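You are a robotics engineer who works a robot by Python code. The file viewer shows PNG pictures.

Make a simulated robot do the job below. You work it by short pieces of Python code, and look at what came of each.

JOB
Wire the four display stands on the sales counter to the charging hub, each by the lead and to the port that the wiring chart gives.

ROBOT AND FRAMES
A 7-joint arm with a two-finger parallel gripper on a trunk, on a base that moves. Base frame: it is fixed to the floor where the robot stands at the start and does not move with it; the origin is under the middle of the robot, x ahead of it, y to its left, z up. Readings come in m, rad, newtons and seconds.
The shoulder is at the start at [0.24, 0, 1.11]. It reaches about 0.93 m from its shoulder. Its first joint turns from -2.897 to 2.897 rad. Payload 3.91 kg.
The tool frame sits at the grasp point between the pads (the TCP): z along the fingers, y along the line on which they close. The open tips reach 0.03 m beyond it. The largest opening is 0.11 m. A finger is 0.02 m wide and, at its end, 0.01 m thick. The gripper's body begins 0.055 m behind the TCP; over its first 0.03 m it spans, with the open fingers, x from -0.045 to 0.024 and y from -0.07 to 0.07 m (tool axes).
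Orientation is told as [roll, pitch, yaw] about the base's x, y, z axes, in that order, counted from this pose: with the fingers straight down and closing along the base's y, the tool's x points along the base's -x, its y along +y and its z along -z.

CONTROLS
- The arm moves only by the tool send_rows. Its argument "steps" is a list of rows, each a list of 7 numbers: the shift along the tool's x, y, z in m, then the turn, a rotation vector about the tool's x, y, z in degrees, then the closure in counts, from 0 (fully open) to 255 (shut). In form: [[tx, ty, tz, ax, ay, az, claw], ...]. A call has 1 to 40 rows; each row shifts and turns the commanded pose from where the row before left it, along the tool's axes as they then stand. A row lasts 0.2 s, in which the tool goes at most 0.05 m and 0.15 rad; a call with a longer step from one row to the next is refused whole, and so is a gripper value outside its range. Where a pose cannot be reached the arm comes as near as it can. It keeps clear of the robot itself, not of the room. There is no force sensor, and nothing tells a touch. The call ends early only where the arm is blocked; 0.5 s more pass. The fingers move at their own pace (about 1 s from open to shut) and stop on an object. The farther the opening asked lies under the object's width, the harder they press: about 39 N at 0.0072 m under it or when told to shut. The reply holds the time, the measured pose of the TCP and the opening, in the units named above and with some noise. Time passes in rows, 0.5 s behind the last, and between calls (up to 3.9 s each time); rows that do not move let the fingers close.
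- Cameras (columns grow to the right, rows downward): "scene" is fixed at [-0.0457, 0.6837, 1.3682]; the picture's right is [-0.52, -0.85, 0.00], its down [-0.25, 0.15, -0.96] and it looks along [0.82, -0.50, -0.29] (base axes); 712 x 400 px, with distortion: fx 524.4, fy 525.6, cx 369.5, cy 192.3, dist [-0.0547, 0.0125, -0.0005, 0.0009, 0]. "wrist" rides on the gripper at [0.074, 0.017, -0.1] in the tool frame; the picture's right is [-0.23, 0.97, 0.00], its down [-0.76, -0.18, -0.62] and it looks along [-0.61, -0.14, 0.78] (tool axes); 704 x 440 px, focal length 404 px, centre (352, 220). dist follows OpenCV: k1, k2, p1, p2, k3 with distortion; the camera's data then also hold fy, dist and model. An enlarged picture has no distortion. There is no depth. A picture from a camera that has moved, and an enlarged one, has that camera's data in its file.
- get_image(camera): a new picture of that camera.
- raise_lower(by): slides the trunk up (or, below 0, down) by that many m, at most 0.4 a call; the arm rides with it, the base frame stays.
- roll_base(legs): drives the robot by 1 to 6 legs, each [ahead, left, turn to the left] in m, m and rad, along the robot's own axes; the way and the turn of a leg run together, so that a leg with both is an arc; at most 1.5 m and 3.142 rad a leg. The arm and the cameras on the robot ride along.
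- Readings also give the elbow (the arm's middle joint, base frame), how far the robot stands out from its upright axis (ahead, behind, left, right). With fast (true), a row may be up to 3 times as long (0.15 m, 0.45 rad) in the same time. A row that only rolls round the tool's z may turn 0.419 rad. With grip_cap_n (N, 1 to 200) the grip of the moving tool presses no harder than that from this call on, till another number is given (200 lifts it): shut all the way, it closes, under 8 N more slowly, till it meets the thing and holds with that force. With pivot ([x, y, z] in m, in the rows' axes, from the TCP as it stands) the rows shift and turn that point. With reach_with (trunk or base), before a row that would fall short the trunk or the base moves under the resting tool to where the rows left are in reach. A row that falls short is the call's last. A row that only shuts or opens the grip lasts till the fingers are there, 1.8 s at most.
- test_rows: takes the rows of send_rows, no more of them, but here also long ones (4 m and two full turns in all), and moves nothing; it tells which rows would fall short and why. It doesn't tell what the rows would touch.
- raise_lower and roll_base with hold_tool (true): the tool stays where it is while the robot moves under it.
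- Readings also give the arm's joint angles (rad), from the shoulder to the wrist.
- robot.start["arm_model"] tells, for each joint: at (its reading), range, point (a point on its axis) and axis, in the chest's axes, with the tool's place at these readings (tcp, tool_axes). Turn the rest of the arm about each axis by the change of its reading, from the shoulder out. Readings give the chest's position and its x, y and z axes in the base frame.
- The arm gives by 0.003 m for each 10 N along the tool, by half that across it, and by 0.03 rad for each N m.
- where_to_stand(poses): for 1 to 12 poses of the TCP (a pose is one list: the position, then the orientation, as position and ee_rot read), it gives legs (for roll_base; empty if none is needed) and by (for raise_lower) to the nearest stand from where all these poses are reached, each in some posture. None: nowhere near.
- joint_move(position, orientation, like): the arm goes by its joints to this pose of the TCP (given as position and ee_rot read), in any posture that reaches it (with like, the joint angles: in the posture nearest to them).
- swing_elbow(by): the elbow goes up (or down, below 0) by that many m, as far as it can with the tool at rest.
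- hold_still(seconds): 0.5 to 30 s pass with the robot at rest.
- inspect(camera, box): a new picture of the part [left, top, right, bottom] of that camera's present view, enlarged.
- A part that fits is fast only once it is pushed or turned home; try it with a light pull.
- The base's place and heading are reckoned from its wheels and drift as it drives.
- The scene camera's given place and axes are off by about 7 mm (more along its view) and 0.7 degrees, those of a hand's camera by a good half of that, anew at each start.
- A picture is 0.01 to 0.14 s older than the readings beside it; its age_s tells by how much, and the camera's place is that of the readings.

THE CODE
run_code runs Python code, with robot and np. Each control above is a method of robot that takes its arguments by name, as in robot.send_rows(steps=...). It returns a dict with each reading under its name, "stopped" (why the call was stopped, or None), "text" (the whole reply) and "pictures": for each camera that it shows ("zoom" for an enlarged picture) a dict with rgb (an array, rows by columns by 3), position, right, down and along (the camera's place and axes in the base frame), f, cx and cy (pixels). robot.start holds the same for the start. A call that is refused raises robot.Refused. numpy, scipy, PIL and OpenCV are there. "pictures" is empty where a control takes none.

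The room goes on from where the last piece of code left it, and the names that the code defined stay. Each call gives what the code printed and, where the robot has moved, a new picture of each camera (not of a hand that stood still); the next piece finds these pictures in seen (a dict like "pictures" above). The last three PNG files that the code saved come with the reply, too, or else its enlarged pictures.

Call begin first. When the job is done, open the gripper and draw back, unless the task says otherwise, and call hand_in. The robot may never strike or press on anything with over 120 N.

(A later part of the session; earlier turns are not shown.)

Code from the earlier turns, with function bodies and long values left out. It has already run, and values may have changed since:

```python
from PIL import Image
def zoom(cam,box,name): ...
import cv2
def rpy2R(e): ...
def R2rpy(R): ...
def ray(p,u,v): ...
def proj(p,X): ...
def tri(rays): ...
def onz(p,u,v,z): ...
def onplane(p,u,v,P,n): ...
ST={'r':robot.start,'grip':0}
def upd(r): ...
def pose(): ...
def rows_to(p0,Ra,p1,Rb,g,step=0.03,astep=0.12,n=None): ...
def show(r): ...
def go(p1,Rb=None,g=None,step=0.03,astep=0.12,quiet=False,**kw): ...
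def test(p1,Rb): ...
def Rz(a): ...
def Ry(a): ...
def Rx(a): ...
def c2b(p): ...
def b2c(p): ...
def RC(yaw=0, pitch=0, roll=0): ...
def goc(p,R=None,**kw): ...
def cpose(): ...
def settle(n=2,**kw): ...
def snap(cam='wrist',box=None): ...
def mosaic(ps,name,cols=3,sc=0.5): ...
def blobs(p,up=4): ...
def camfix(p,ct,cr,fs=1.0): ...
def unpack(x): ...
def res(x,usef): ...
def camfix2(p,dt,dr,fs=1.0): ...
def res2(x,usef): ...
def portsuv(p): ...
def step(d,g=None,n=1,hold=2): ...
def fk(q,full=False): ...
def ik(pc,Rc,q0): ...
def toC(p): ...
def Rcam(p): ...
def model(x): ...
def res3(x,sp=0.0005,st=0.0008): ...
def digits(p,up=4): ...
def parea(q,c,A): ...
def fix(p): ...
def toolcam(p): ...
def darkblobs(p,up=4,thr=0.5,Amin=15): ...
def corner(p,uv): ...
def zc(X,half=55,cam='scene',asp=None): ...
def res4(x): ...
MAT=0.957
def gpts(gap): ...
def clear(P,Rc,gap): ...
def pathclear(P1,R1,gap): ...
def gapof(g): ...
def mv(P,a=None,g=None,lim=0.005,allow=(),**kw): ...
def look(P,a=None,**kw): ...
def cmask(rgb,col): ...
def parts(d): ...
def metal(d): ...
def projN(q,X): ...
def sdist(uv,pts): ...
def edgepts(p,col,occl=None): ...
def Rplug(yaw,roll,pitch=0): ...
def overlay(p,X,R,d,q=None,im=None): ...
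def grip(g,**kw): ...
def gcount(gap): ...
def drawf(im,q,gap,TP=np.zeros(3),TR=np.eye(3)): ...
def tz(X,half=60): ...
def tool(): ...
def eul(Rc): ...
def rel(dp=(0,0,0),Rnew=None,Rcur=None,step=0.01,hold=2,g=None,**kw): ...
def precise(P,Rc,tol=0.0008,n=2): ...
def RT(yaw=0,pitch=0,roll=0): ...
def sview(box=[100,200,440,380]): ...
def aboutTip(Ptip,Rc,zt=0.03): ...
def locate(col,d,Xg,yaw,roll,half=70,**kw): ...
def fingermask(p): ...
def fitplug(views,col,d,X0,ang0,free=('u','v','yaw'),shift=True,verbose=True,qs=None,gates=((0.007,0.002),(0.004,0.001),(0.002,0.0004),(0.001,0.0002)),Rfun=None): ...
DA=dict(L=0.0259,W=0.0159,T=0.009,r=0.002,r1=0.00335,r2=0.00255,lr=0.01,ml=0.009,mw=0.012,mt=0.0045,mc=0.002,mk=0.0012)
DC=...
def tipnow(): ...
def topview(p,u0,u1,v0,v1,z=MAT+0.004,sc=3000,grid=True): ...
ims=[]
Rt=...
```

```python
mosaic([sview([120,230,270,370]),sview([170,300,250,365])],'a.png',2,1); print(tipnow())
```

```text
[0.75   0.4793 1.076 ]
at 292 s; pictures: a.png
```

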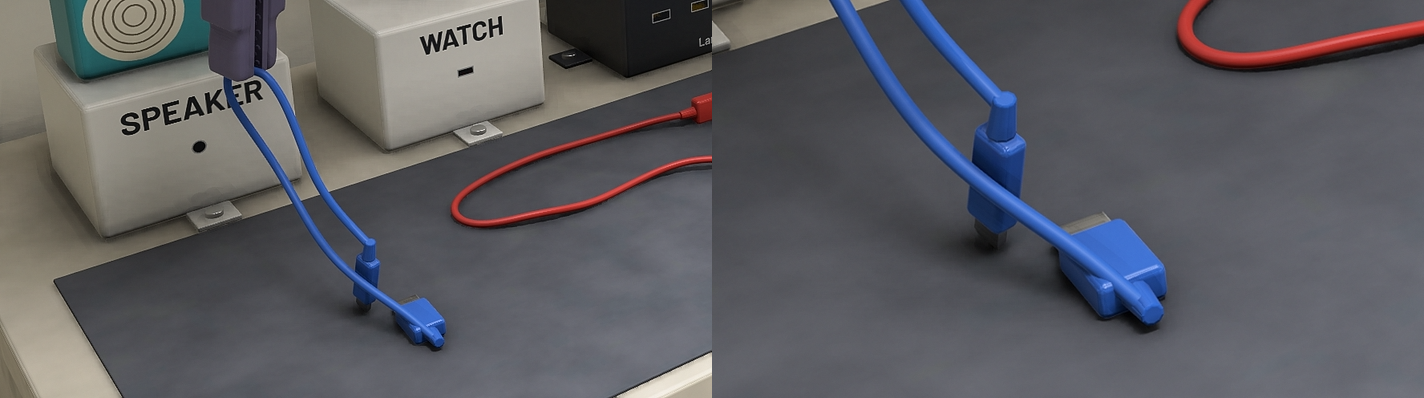

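```python
ims=[]
for tip,a in(([0.70,0.45,1.17],(25,15)),([0.635,0.41,1.215],(25,30)),([0.645,0.415,1.19],(25,35)),([0.69,0.44,1.165],(25,35)),([0.73,0.465,1.135],(25,35)),([0.775,0.49,1.10],(25,30))):
    Rt=RT(*a); mv(aboutTip(tip,Rt),Rt,step=0.008,astep=0.05); settle(4); ims.append(sview([60,180,330,400]))
mosaic(ims[2:],'a.png',2,0.8)
```

```text
at 311 s; pictures: scene, wrist, a.png
```

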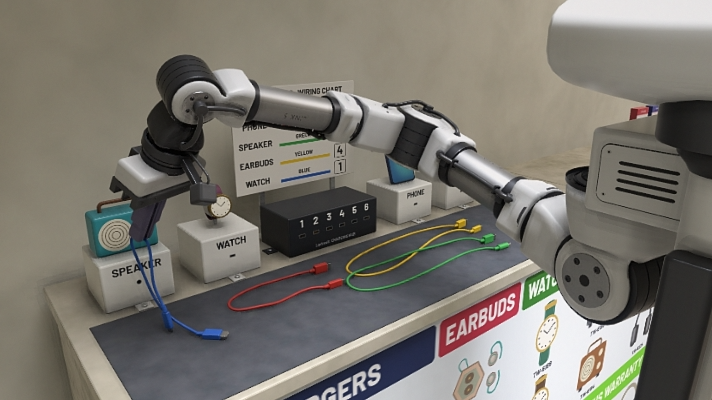

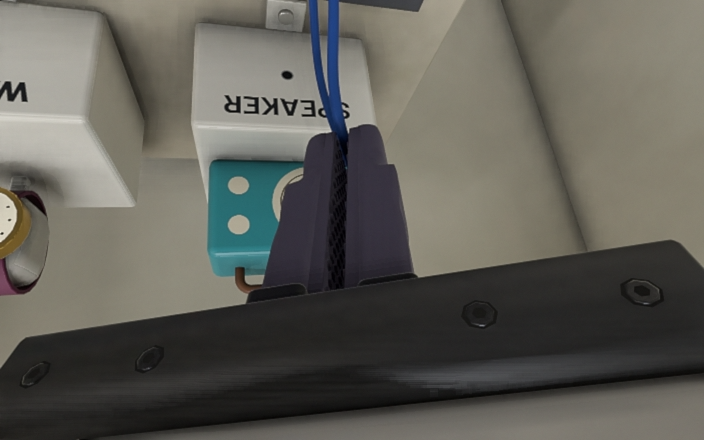

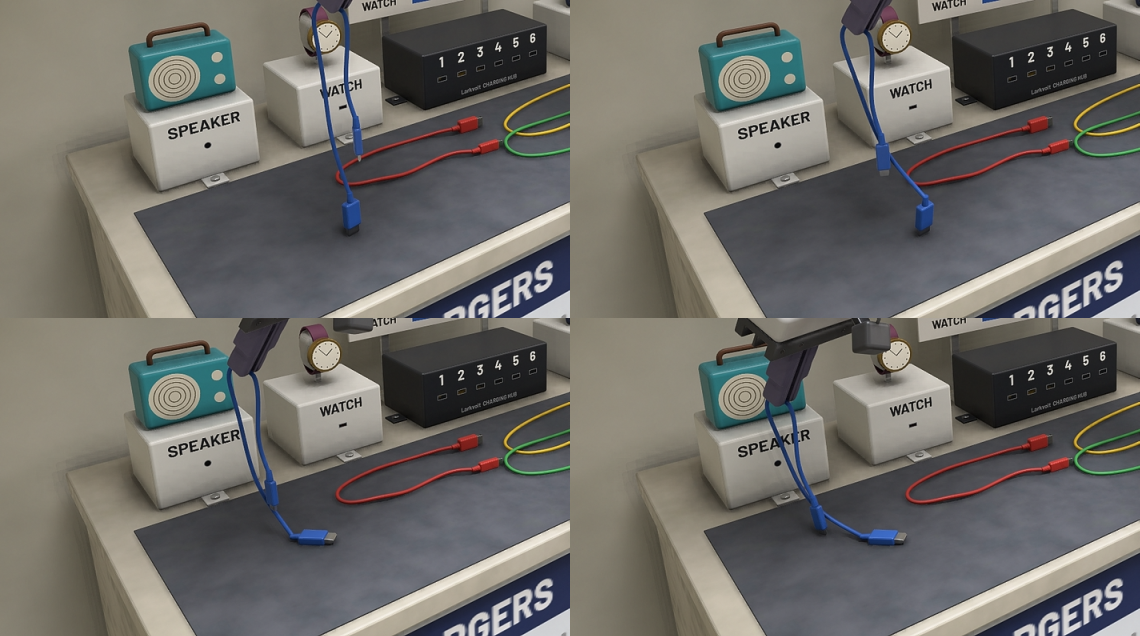

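```python
ims=[]
for tip,a in(([0.795,0.505,1.07],(25,25)),([0.80,0.515,1.03],(25,15)),([0.798,0.52,0.995],(25,5)),([0.795,0.52,0.967],(25,0))):
    Rt=RT(*a); mv(aboutTip(tip,Rt),Rt,step=0.007,astep=0.05); settle(2); ims.append(sview([60,210,330,400]))
mosaic(ims,'a.png',2,0.8)
```

```text
at 319 s; pictures: scene, wrist, a.png
```

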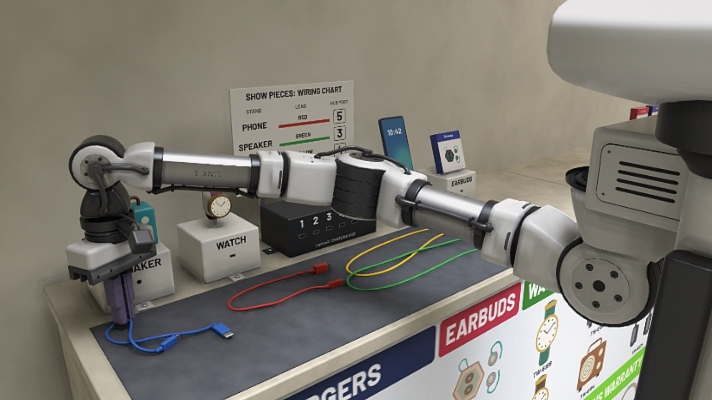

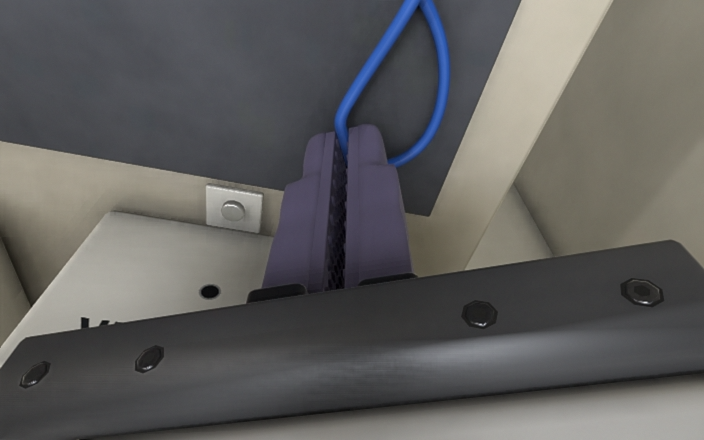

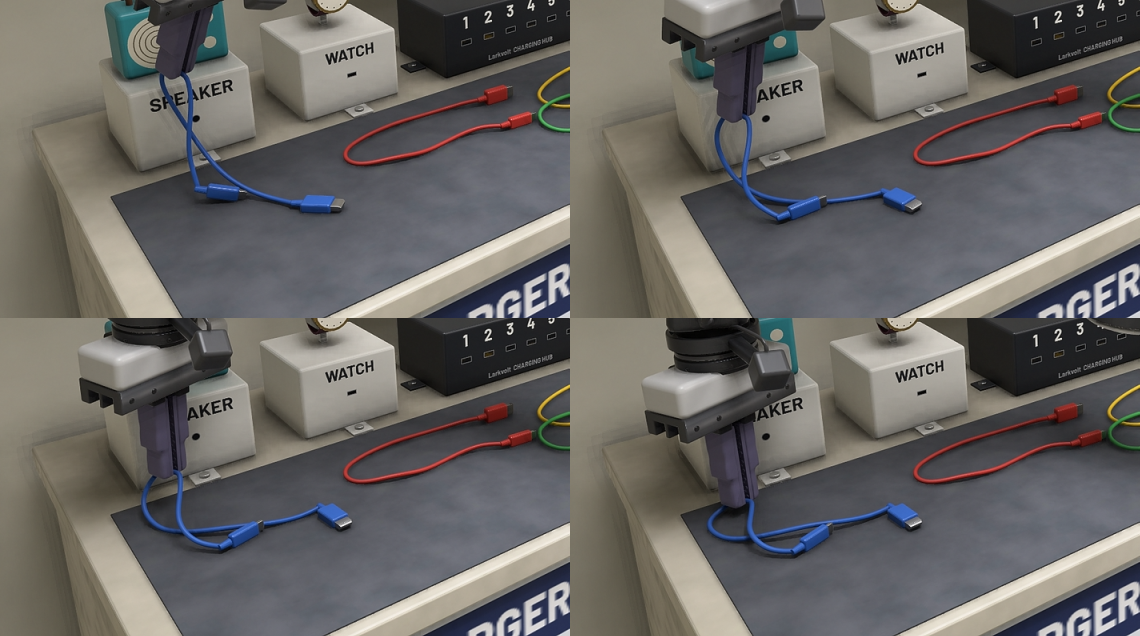

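```python
grip(gcount(0.016)); rel([0,0,0.05],step=0.01); grip(gcount(0.09))
look([0.70,0.47,1.08],(0,-5,0))
pz=snap('wrist',[130,0,590,290]); Image.fromarray(topview(pz,0.60,0.85,0.33,0.61)).save('a.png')
Image.fromarray(sview([80,290,260,380])['rgb']).save('b.png')
```

```text
gap 0.0164
gap 0.0904
at 325 s; pictures: scene, wrist, a.png, b.png
```

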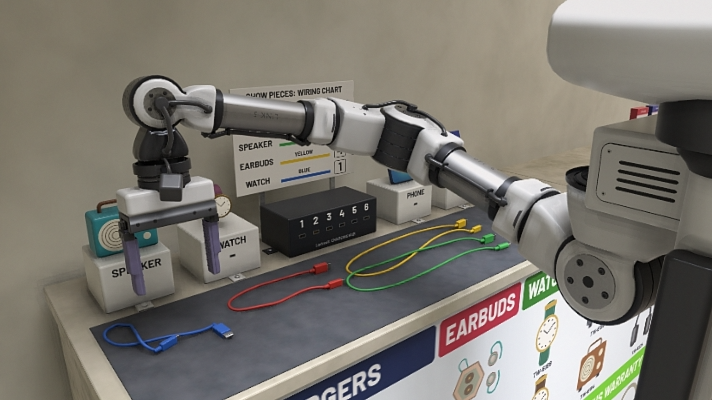

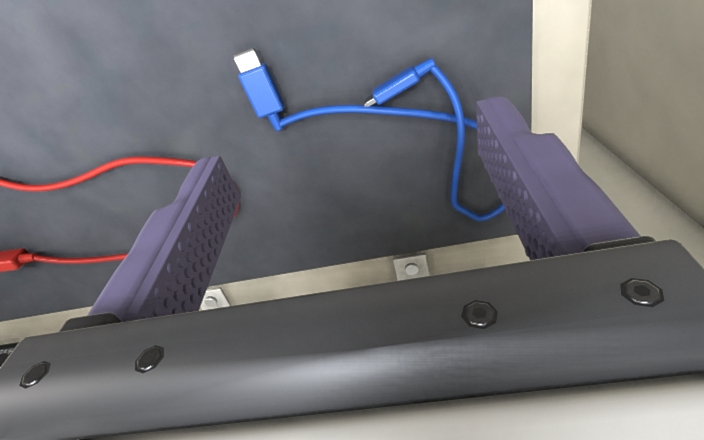

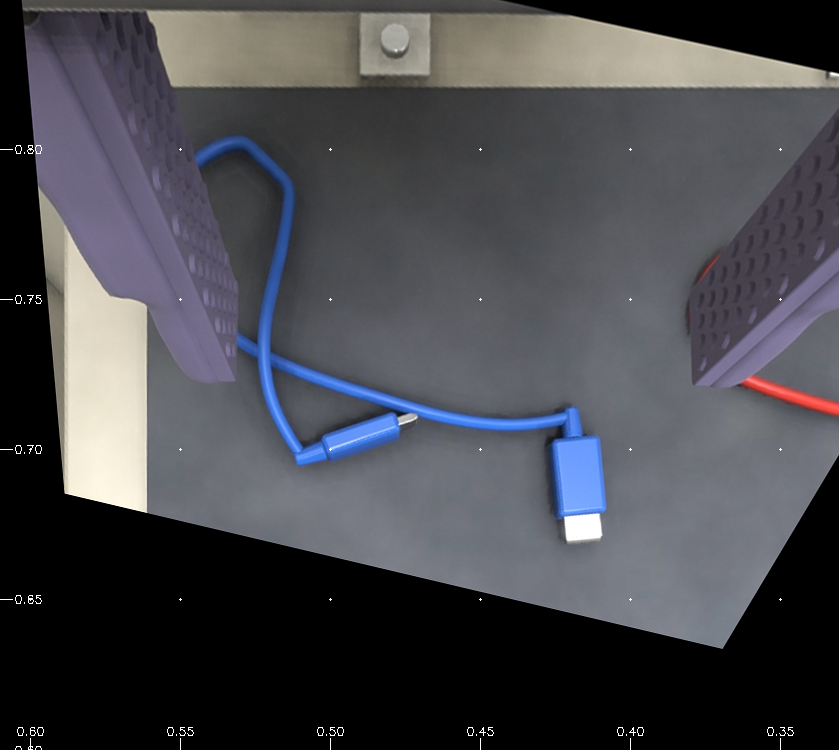

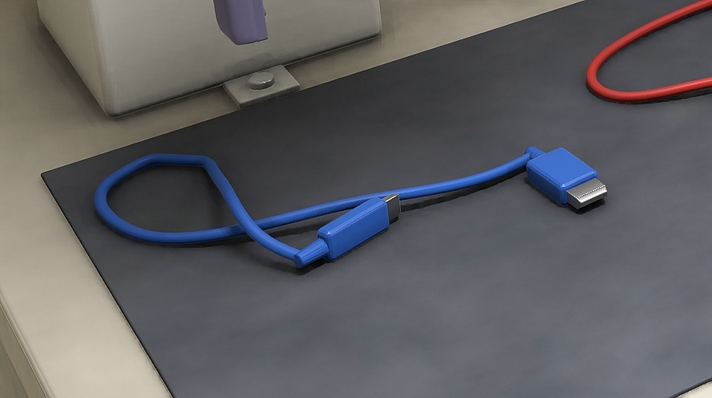

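```python
grip(0)
def topmap(views,u0,u1,v0,v1,sc=1500):
    acc=None
    for p in views:
        m=np.zeros(p['rgb'].shape[:2],np.uint8); cv2.fillPoly(m,[np.array([[0,0],[703,0],[703,200],[600,110],[540,80],[495,85],[500,160],[560,245],[170,300],[225,200],[200,150],[165,158],[110,215],[45,310],[0,330]])],255)
        w=cv2.distanceTransform(np.pad(m,1),cv2.DIST_L2,3)[1:-1,1:-1]
        im=topview(p,u0,u1,v0,v1,sc=sc,grid=False); ww=topview({**p,'rgb':w},u0,u1,v0,v1,sc=sc,grid=False)
        if acc is None: acc,best=im*(ww>0.5)[...,None].astype(np.uint8),ww
        else: k=ww>best; acc[k]=im[k]; best=np.maximum(best,ww)
    H=acc.shape[0]
    for u in np.arange(np.ceil(u0*20)/20,u1,0.05): y=int((u1-u)*sc); cv2.putText(acc,'%.2f'%u,(2,y+4),0,0.4,(255,255,255),1)
    for v in np.arange(np.ceil(v0*20)/20,v1,0.05):
        x=int((v1-v)*sc); cv2.putText(acc,'%.2f'%v,(x-14,H-5),0,0.38,(255,255,255),1)
        for u in np.arange(np.ceil(u0*20)/20,u1,0.05): cv2.circle(acc,(x,int((u1-u)*sc)),1,(255,255,255),-1)
    return acc
def survey(vs,u=0.64,z=1.19,pitch=-8,yaw=-13):
    return [look([u,v,z],(yaw,pitch,0)) for v in vs]
mv([0.66,0.42,1.19],(-13,-8,0))
VS=survey([0.42,0.24,0.08,-0.1])
Image.fromarray(topmap(VS,0.5,0.88,-0.33,0.62)).save('a.png')
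```

```text
gap 0.1099
at 336 s; pictures: scene, wrist, a.png
```

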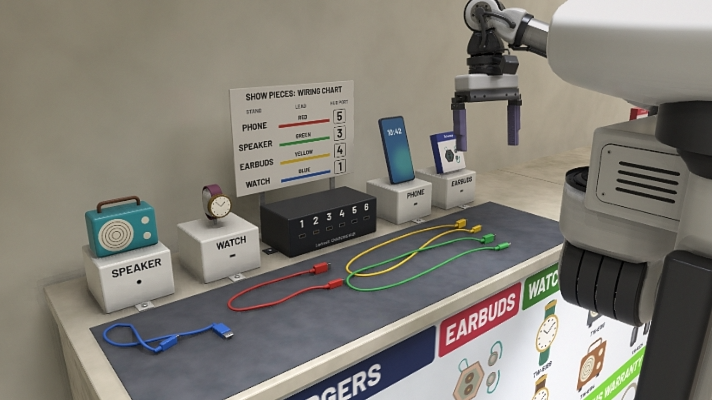

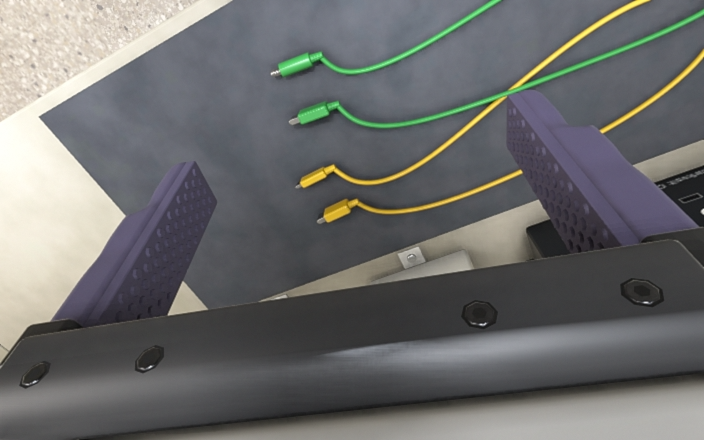

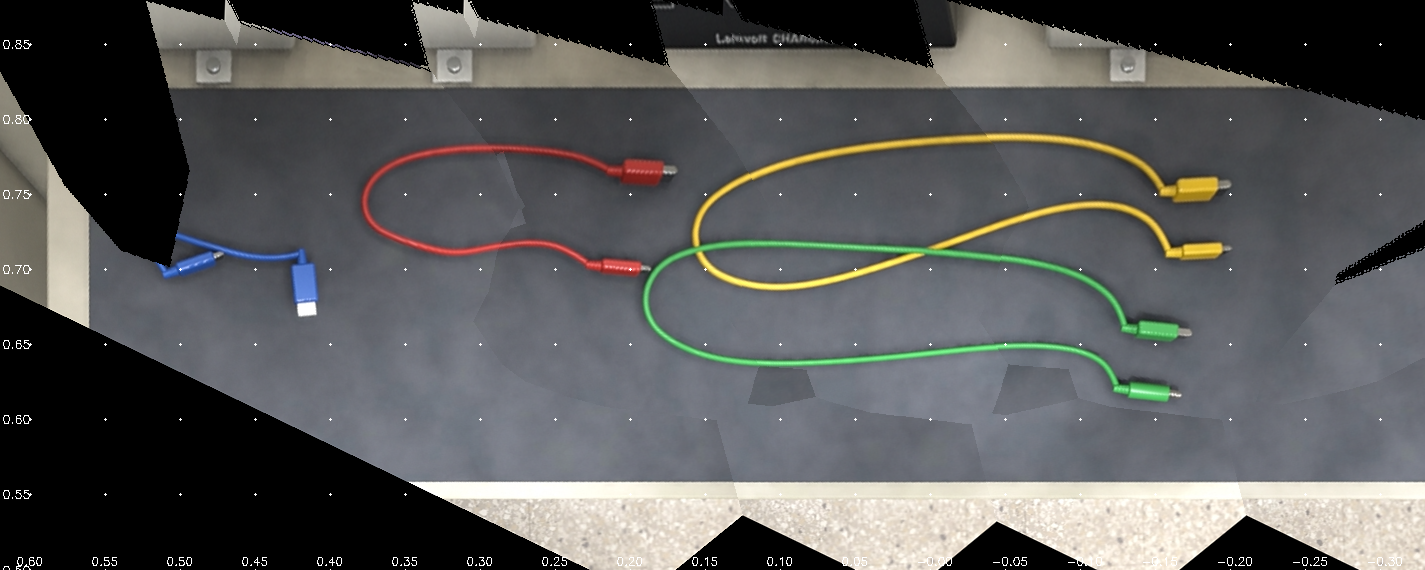

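```python
grip(gcount(0.02))
P=np.array([0.674,0.1885,MAT+0.0012+0.03])
mv(P+[0,0,0.03],(0,0,0)); settle(); precise(P+[0,0,0.03],RT(0),n=1); rel([0,0,-0.03]); precise(P,RT(0),n=1)
ims=[tz([0,0,0.03],110)]
grip(gcount(0.003)); ims.append(tz([0,0,0.03],110))
rel([0,0,0.008],step=0.004); rel([-0.035,0.02,0],step=0.008); ims.append(sview([200,200,540,380]))
rel([-0.015,0.06,0],step=0.008); ims.append(sview([200,200,540,380]))
mosaic(ims,'a.png',2,0.8)
```

```text
gap 0.0201
tool [0.6745 0.1908 1.0177] [-0.27  0.22 -0.29] err mm [-0.5 -2.3  0.5]
tool [0.6736 0.1886 0.988 ] [ 0.08 -0.05  0.19] err mm [ 0.4 -0.1  0.2]
gap 0.0166
at 353 s; pictures: scene, wrist, a.png
```

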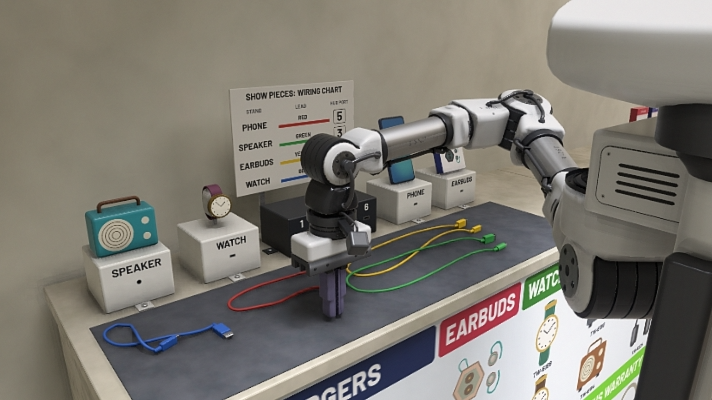

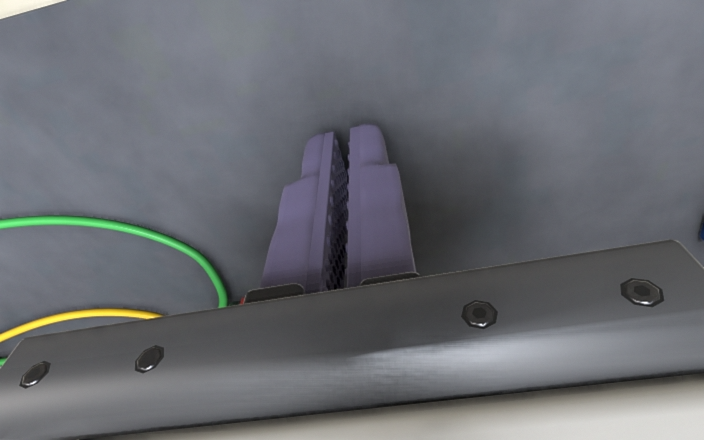

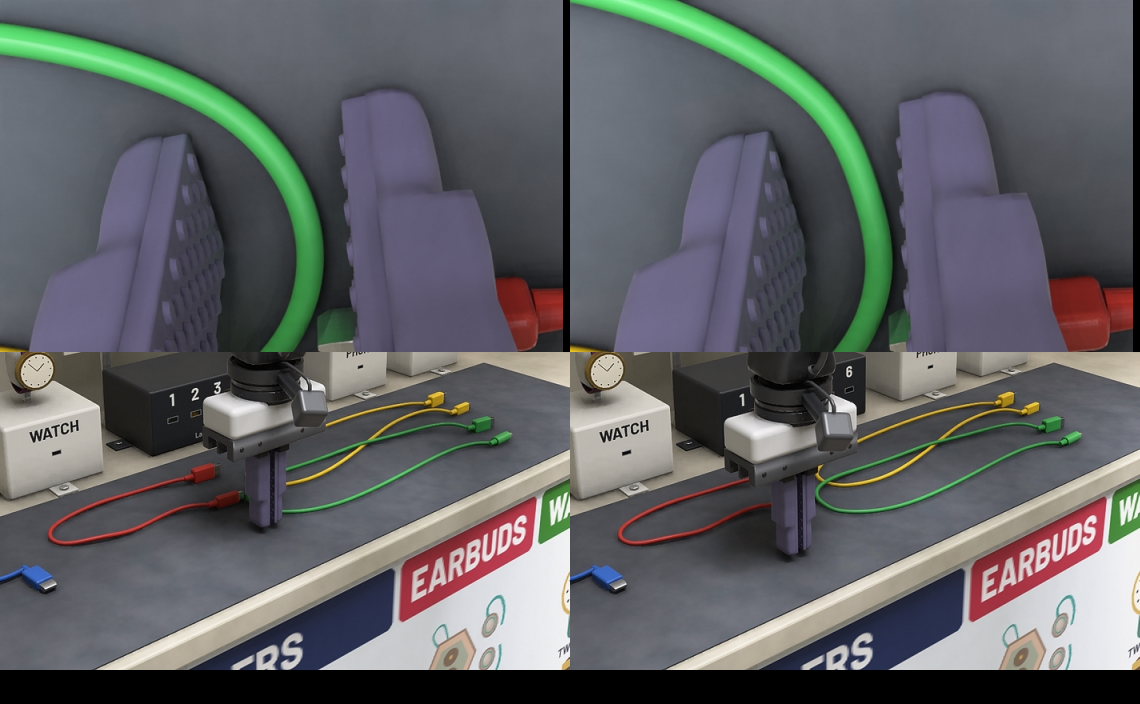

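```python
rel([0,0,0.02]); 
for g in (0.02,0.003,0.02,0.003):
    t0=ST['r']['t']; r=grip(gcount(g)); print(r['t']-t0)
print(r['text'])
```

```text
gap 0.0203
1.1999999999999886
gap 0.0046
1.6000000000000227
gap 0.0198
1.1999999999999886
gap 0.0026
1.599999999999966
t: 359.9
position: [0.5737, 0.3627, 1.0147]
ee_rot: [0.002, -0.001, 0.159]
finger_gap: 0.0026
joint angles: [0.735, 1.904, -1.4, 2.215, -1.204, 1.501, -1.651]
elbow: [0.5671, 0.0039, 1.2313]
joints allow a turn about the tool's z of: [4.712, -1.396]
trunk travel left (down, up): [-0.625, 0.057]
robot x, y, heading: [0.0268, 0.1197, 0.151]
stands out: [0.619, 0.34, 0.34, 0.34]
chest position: [0.1689, 0.1424, 1.1088]
chest axes: [[0.9881, 0.1538, 0.0], [-0.1538, 0.9881, 0.0], [0.0, 0.0, 1.0]]
at 360 s; pictures: scene, wrist
```

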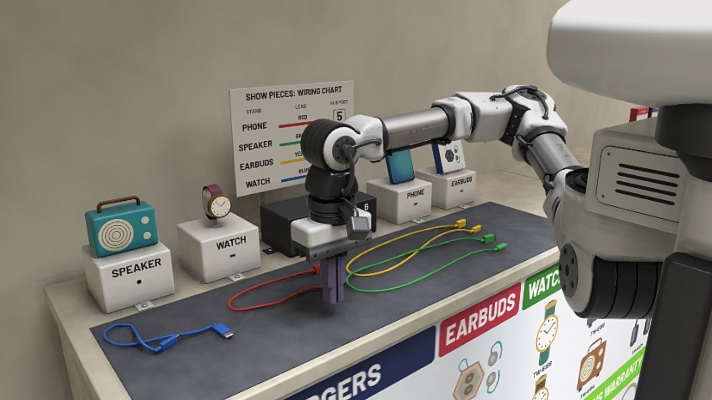

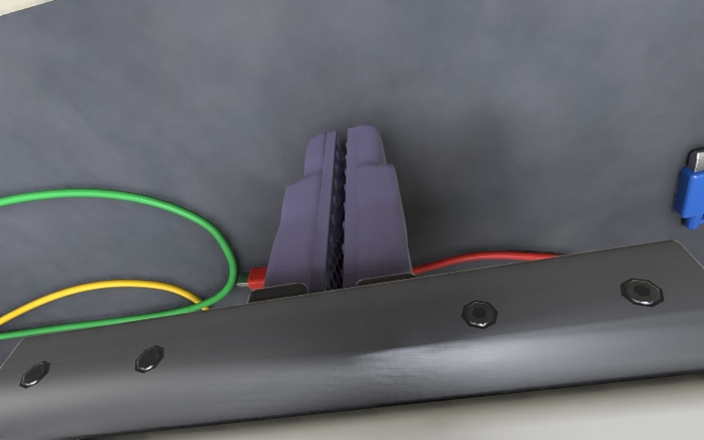

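```python
def grip(g,**kw):
    ST['grip']=g; r=upd(robot.send_rows(steps=[[0,0,0,0,0,0,g]]*3,**kw)); L=[r['finger_gap']]
    for i in range(5):
        r=upd(robot.send_rows(steps=[[0,0,0,0,0,0,g]]*2)); L.append(r['finger_gap'])
        if abs(L[-1]-L[-2])<0.0004: break
    print('gap',L); return r
grip(gcount(0.022))
p=look([0.674,0.1885,1.02],(0,0,0)); pz=tz([-0.01,0,0.055],120)
Image.fromarray(topview(pz,0.63,0.74,0.13,0.24,z=MAT+0.002,sc=5000)).save('a.png')
```

```text
gap [0.0216, 0.0216]
at 363 s; pictures: scene, wrist, a.png
```

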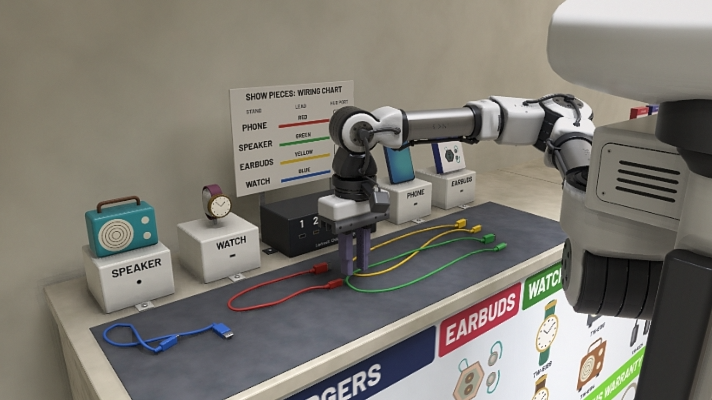

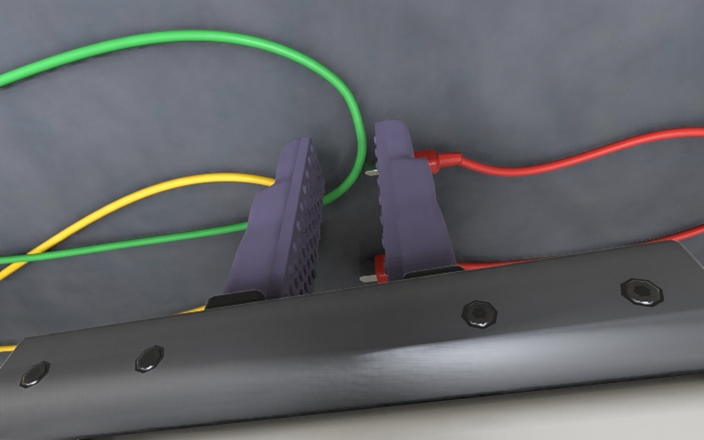

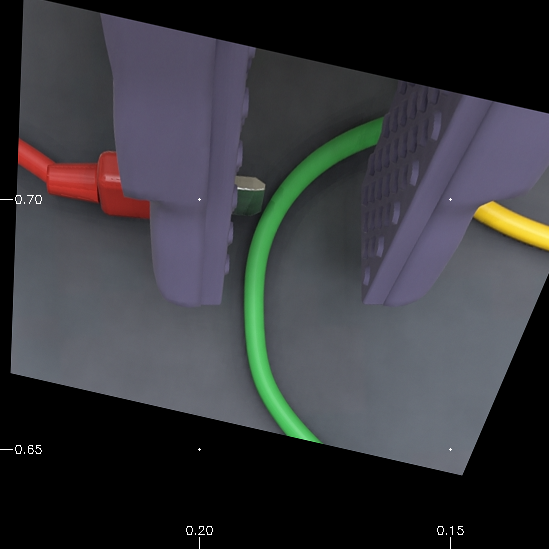

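```python
P=np.array([0.678,0.188,MAT+0.002+0.03])
precise(P+[0,0,0.03],RT(0),n=1); rel([0,0,-0.03]); precise(P,RT(0),n=1)
ims=[tz([0,0,0.03],110)]
grip(gcount(0.002)); ims.append(tz([0,0,0.03],110))
rel([0,0,0.008],step=0.004); ims.append(tz([0,0,0.03],110)); print(ST['r']['finger_gap'])
mosaic(ims,'a.png',3,0.6)
```

```text
tool [0.6785 0.1882 1.02  ] [ 0.09 -0.15 -0.32] err mm [-0.5 -0.2 -1. ]
tool [0.6786 0.1882 0.989 ] [ 0.06 -0.05  0.11] err mm [-0.6 -0.2  0. ]
gap [0.0035, 0.0035]
0.0035
at 371 s; pictures: scene, wrist, a.png
```

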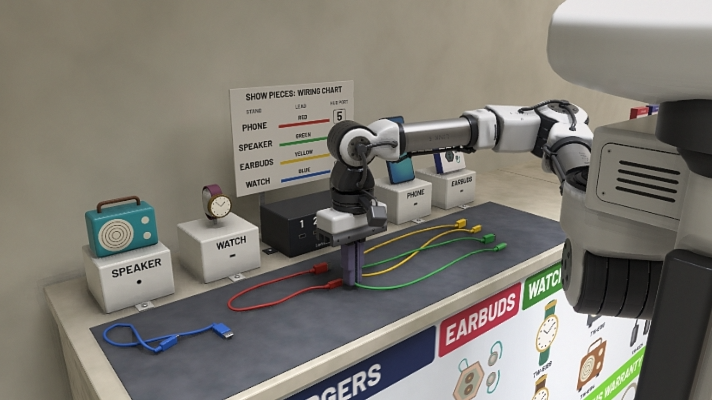

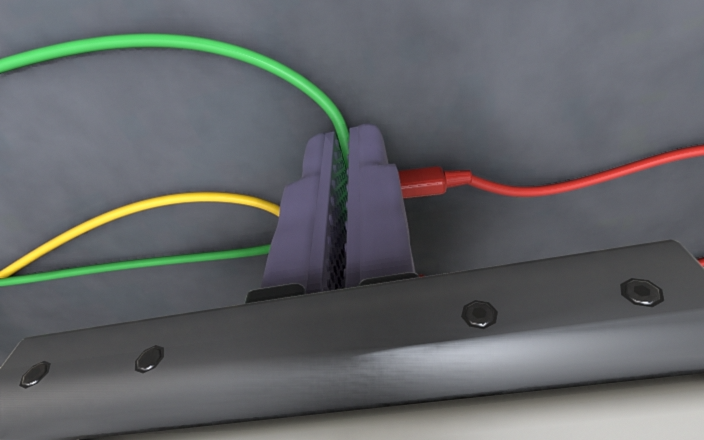

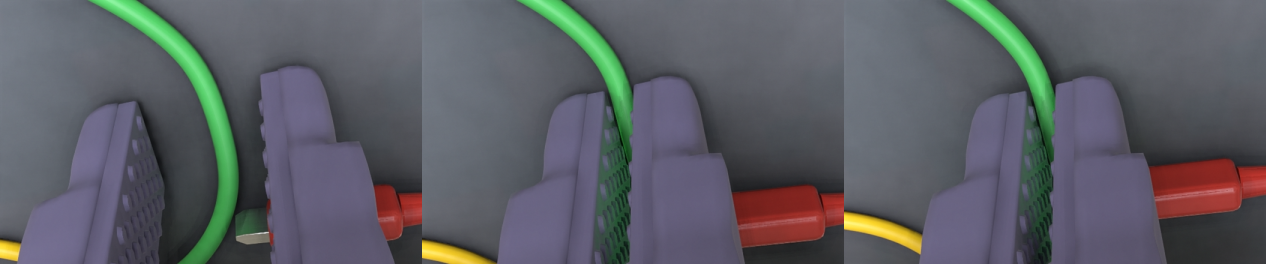

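```python
ims=[]
for d in([-0.05,0.012,0],[-0.012,0.07,0],[0,0.08,0],[0,0.08,0]):
    rel(d,step=0.008); ims.append(sview([170,200,540,400]))
print(tipnow())
mosaic(ims,'a.png',2,0.9)
```

```text
[0.616  0.4312 0.9668]
at 380 s; pictures: scene, wrist, a.png
```

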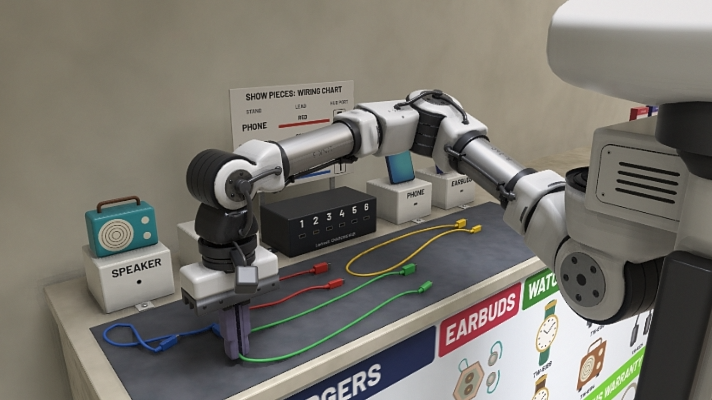

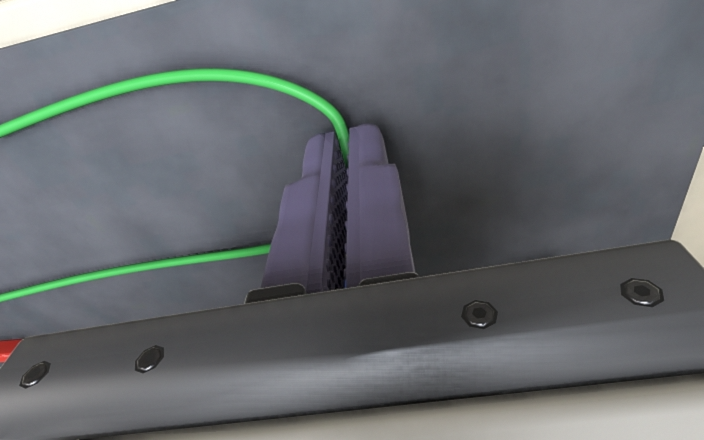

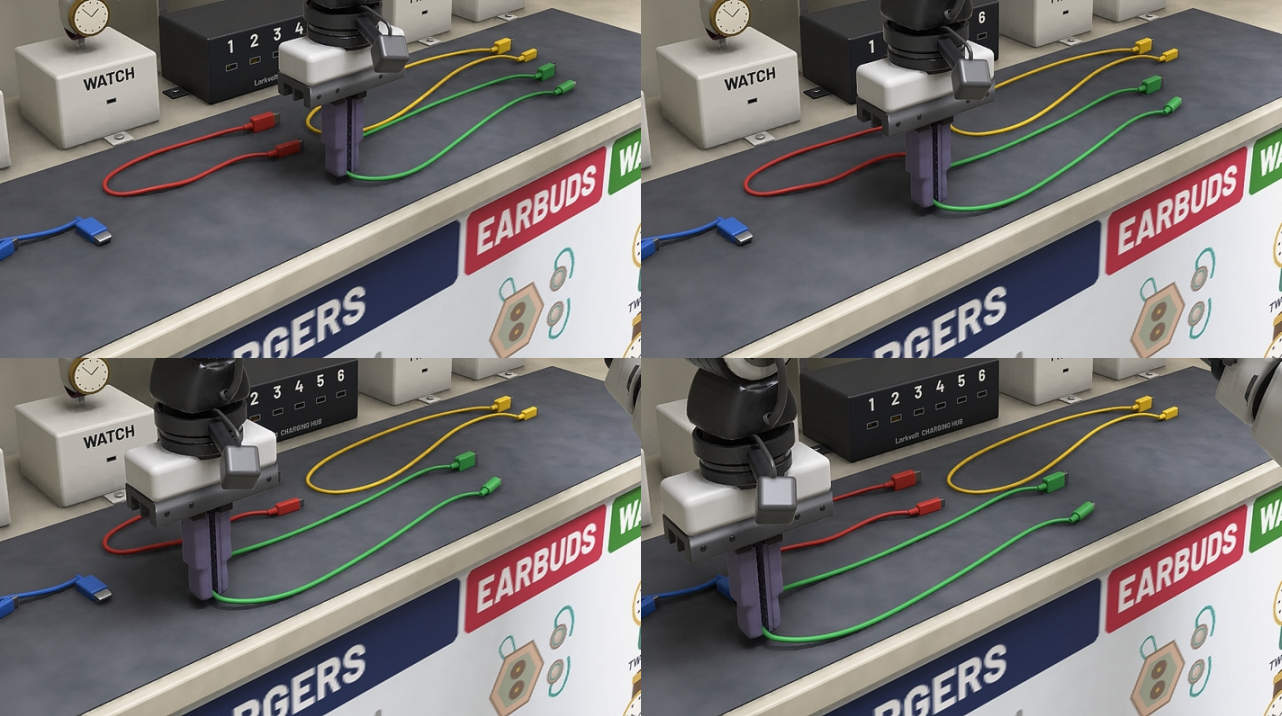

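```python
rel([0,0.05,0],step=0.008); rel([0,0,-0.006],step=0.003); grip(gcount(0.016)); rel([0,0,0.06],step=0.015)
mv([0.72,0.1,1.08],(-45,0,0),g=gcount(0.05))
look([0.752,-0.176,1.025],(-88,0,0))
def locate(col,d,Xg,yaw,roll,half=95,free=('u','v','yaw'),pitch=0):
    p=zc(Xg,half,'wrist'); X,a,_=fitplug([p],col,d,np.array(Xg,float),[yaw,roll,pitch],free=free); return X,a,overlay(p,X,Rplug(*a),d)
X,a,im=locate('y',DA,[0.752,-0.176,MAT+0.008],-88,90)
X2,a2,im2=locate('y',DC,[0.712,-0.18,MAT+0.006],-88,90)
mosaic([im,im2],'a.png',2,1)
```

```text
gap [0.0157, 0.0157]
y X [ 0.7504 -0.1746  0.965 ] yaw/roll/pitch [-87.3  90.    0. ] {} rms mm 0.09 [346] []
y X [ 0.7109 -0.1792  0.963 ] yaw/roll/pitch [-87.5  90.    0. ] {} rms mm 0.107 [237] []
at 392 s; pictures: scene, wrist, a.png
```

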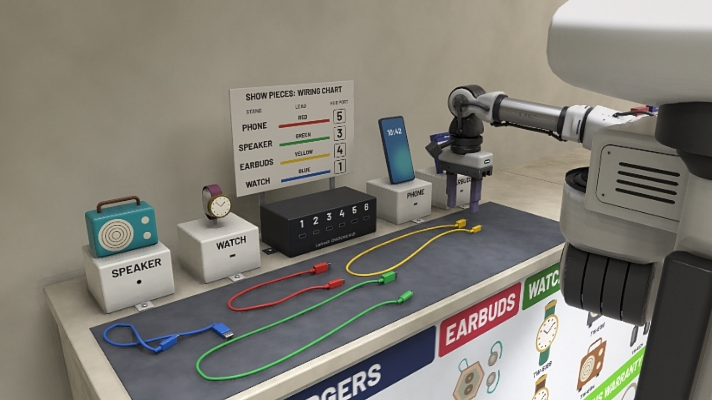

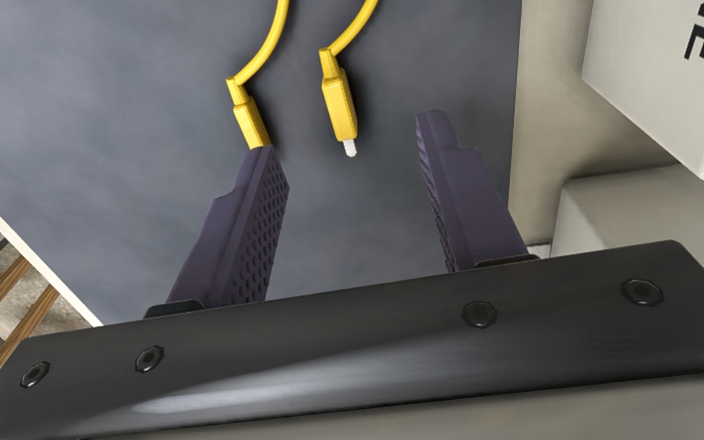

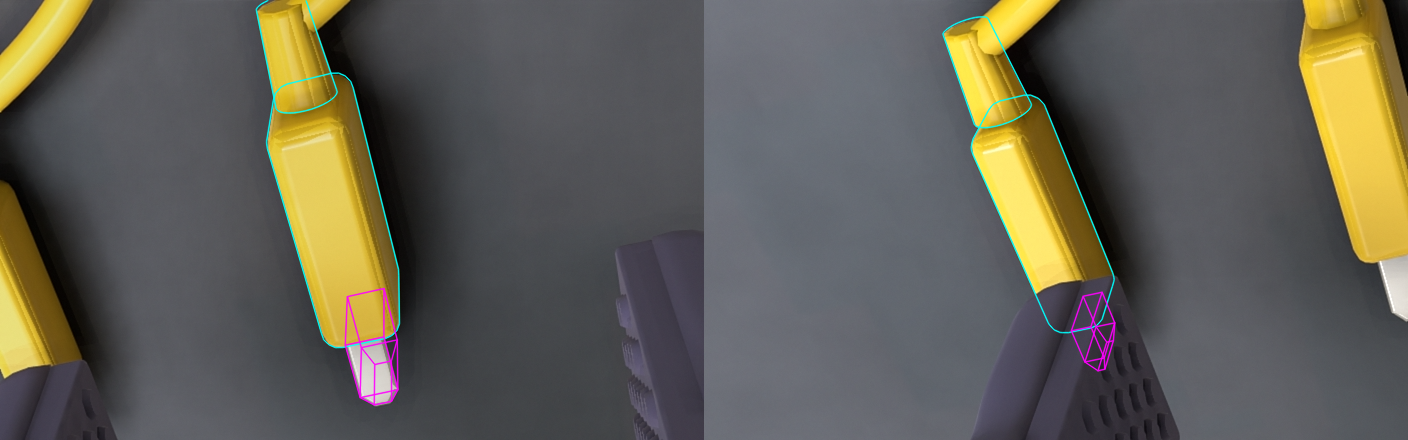

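```python
def flip_pose(F,th,phi,press=0.0015):
    "tool pose with finger B's inner tip edge on the plug's top face, plug rolled by th; F['sg']=+1: B is the -y finger"
    W,T,c,sg=F['d']['W'],F['d']['T'],F['c'],F['sg']; t=np.radians(th)
    s=T/2-c*np.cos(t)+W*np.sin(t); z=W*np.cos(t)+c*np.sin(t)-press
    s-=0.0007*np.sin(t); z-=0.0007*np.sin(t)
    R_=RT(F['yaw'],0,-sg*phi); sdir=-sg*RT(F['yaw'])[:,1]
    B=np.r_[F['X'][:2],MAT]+sdir*s+[0,0,z]+RT(F['yaw'])[:,0]*F.get('back',0.001)
    return B-R_@[0,-sg*F['g']/2,0.03],R_
def flip_step(F,th,phi,press=0.0015,n=4):
    th0,phi0,pr0=F['st']; rows=[]; Pa,Ra=flip_pose(F,th0,phi0,pr0)
    for i in range(1,n+1):
        f=i/n; Pb,Rb=flip_pose(F,th0+(th-th0)*f,phi0+(phi-phi0)*f,pr0+(press-pr0)*f)
        rows+=rows_to(Pa,Ra,Pb,Rb,ST['grip'],n=1); Pa,Ra=Pb,Rb
    r=upd(robot.send_rows(steps=rows+[[0,0,0,0,0,0,ST['grip']]])); F['st']=(th,phi,press)
    TP,TR=tool(); print('th',th,'tool err mm',np.round((TP-Pb)*1e3,1),r['stopped'])
    return tz([0,0,0.033],70)
F=dict(d=DA,c=0.004,sg=1,yaw=a[0],X=X,g=0.020)
r=grip(gcount(F['g'])); F['g']=r['finger_gap']
for th,phi in((0,3),(40,14),(65,20)):
    print(sorted(clear(*flip_pose(F,th,phi),F['g']).items(),key=lambda a:a[1])[:3])
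P,Rt=flip_pose(F,0,3,-0.012); mv(P,Rt); settle(); precise(P,Rt,n=1)
P,Rt=flip_pose(F,0,3,-0.003); rel([0,0,-0.009],step=0.003); precise(P,Rt,n=1); F['st']=(0,3,-0.003)
ims=[tz([0,0,0.033],70),zc(X,30)]
mosaic(ims,'a.png',2,1)
```

```text
gap [0.0207, 0.0207]
[(('finger', 'mat'), np.float64(0.012793286143341631)), (('body', 'phone'), np.float64(0.025116709520422872)), (('body', 'ear'), np.float64(0.030938792175013385))]
[(('finger', 'mat'), np.float64(0.005374303562647564)), (('body', 'phone'), np.float64(0.01199097606660351)), (('body', 'ear'), np.float64(0.02205465439560507))]
[(('finger', 'mat'), np.float64(-0.0022895723411999747)), (('body', 'phone'), np.float64(0.011292241205690057)), (('body', 'ear'), np.float64(0.021762928564228852))]
tool [ 0.7613 -0.173   1.0129] [ -2.93  -0.08 -87.21] err mm [ 0.4 -0.1  1.4]
tool [ 0.7623 -0.1738  1.0036] [ -2.93  -0.03 -87.21] err mm [-0.5  0.7  1.7]
at 399 s; pictures: scene, wrist, a.png
```

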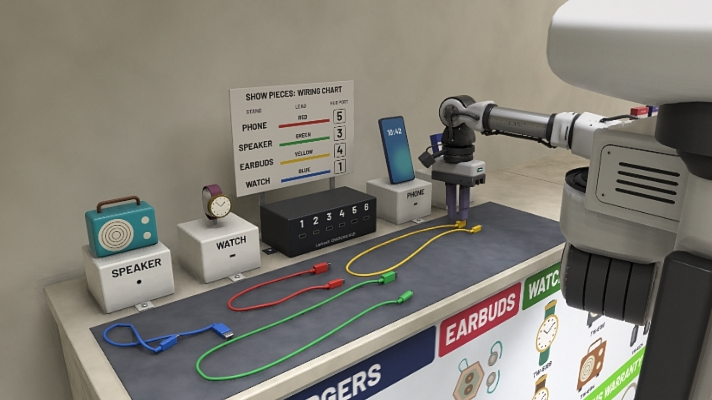

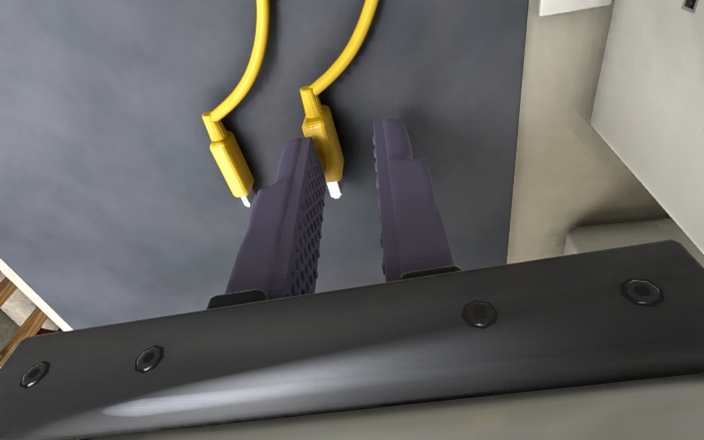

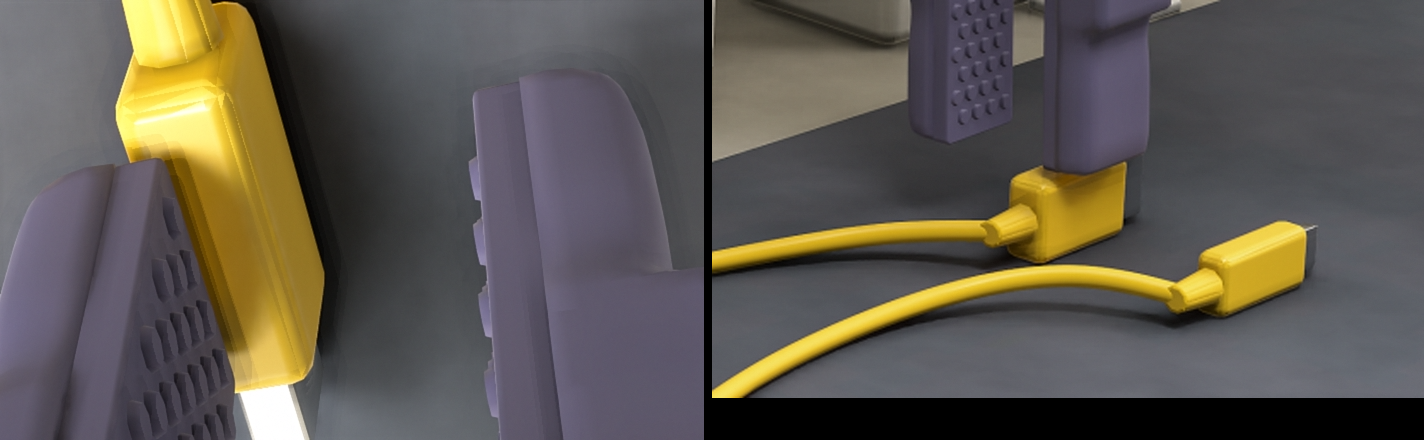

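```python
ims=[flip_step(F,0,3,0.0005,n=2)]
for th,phi in((20,7),(40,12),(55,15)): ims.append(flip_step(F,th,phi,0.0005))
mosaic(ims+[zc(X,30)],'a.png',3,0.7)
```

```text
th 0 tool err mm [ 0.4 -0.5  0.8] None
th 20 tool err mm [ 1.4 -1.   0.9] None
th 40 tool err mm [-0.2 -1.   0.8] None
th 55 tool err mm [ 0.7 -0.2 -1.6] None
at 403 s; pictures: scene, wrist, a.png
```

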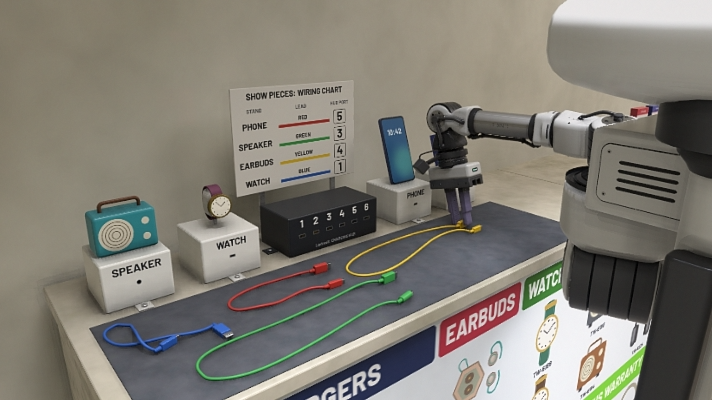

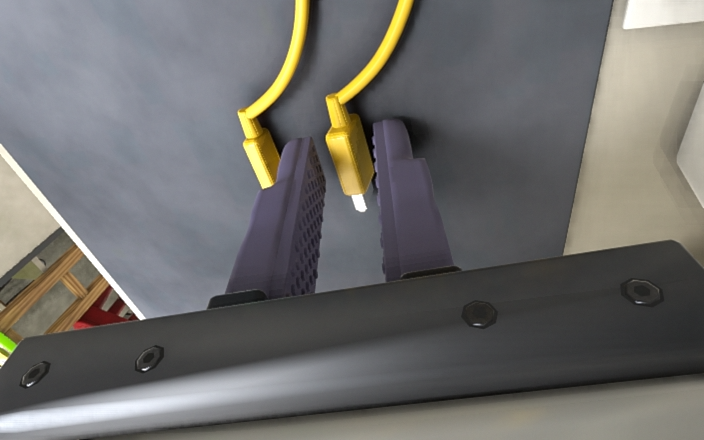

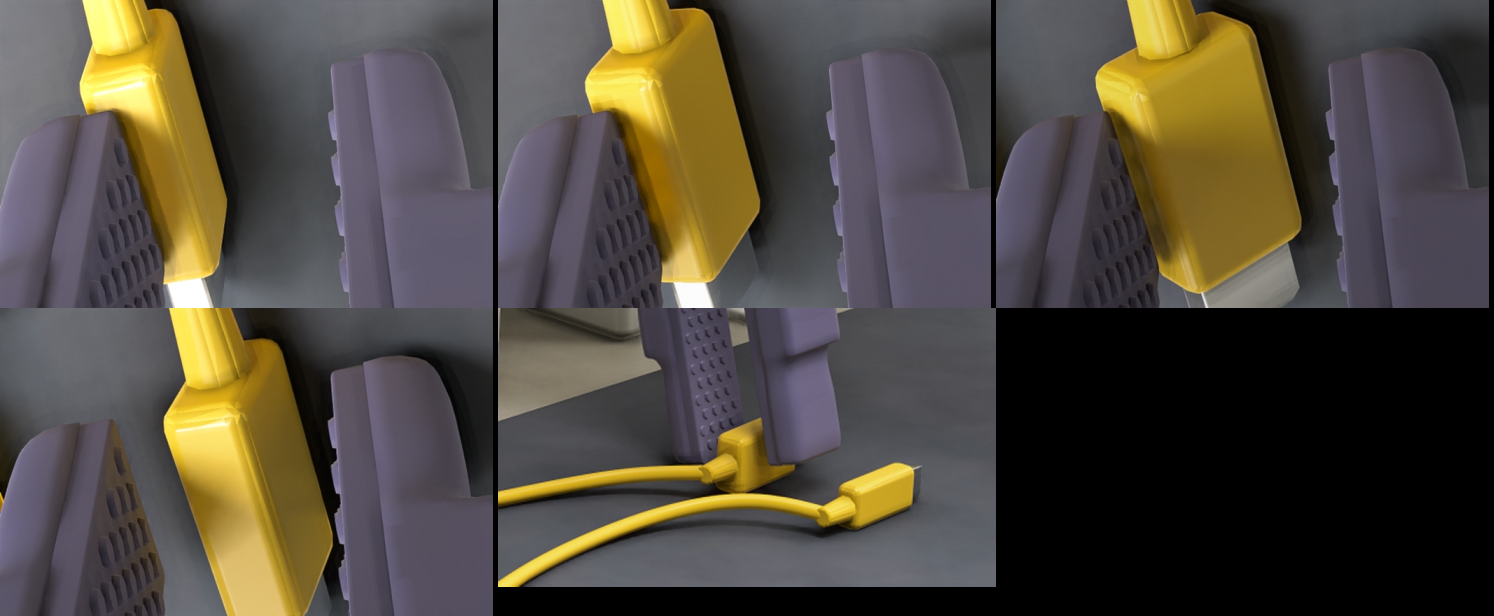

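```python
rel([0,0,0.03],step=0.006); grip(gcount(0.032))
look([0.752,-0.176,1.025],(-88,0,0))
X,a,im=locate('y',DA,X,-88,90)
pz=tz([0.01,0,0.06],150); tv=topview(pz,0.69,0.81,-0.21,-0.09,z=MAT+0.007,sc=3600)
def tpinch(X,yaw,d,over=0.007,back=0.0):
    Rt=RT(yaw); P=np.r_[X[:2],MAT+d['W']-over+0.03]+Rt[:,0]*back
    rel(P+[0,0,0.015]-tool()[0],Rt); precise(P+[0,0,0.015],Rt,n=1); rel([0,0,-0.015],step=0.005); precise(P,Rt,n=1); grip(255,grip_cap_n=20); return Rt
Rt=tpinch(X,a[0],DA,over=0.006)
mosaic([im,tv],'a.png',2,1)
```

```text
gap [0.0313, 0.0313]
y X [ 0.7472 -0.1748  0.965 ] yaw/roll/pitch [-85.3  90.    0. ] {} rms mm 0.093 [341] []
tool [ 0.7467 -0.1749  1.012 ] [  0.15  -0.2  -85.2 ] err mm [ 0.5  0.1 -0.1]
tool [ 0.7471 -0.1748  0.9965] [ -0.13   0.22 -85.18] err mm [ 0.1 -0.   0.4]
gap [0.008, 0.008]
at 414 s; pictures: scene, wrist, a.png
```

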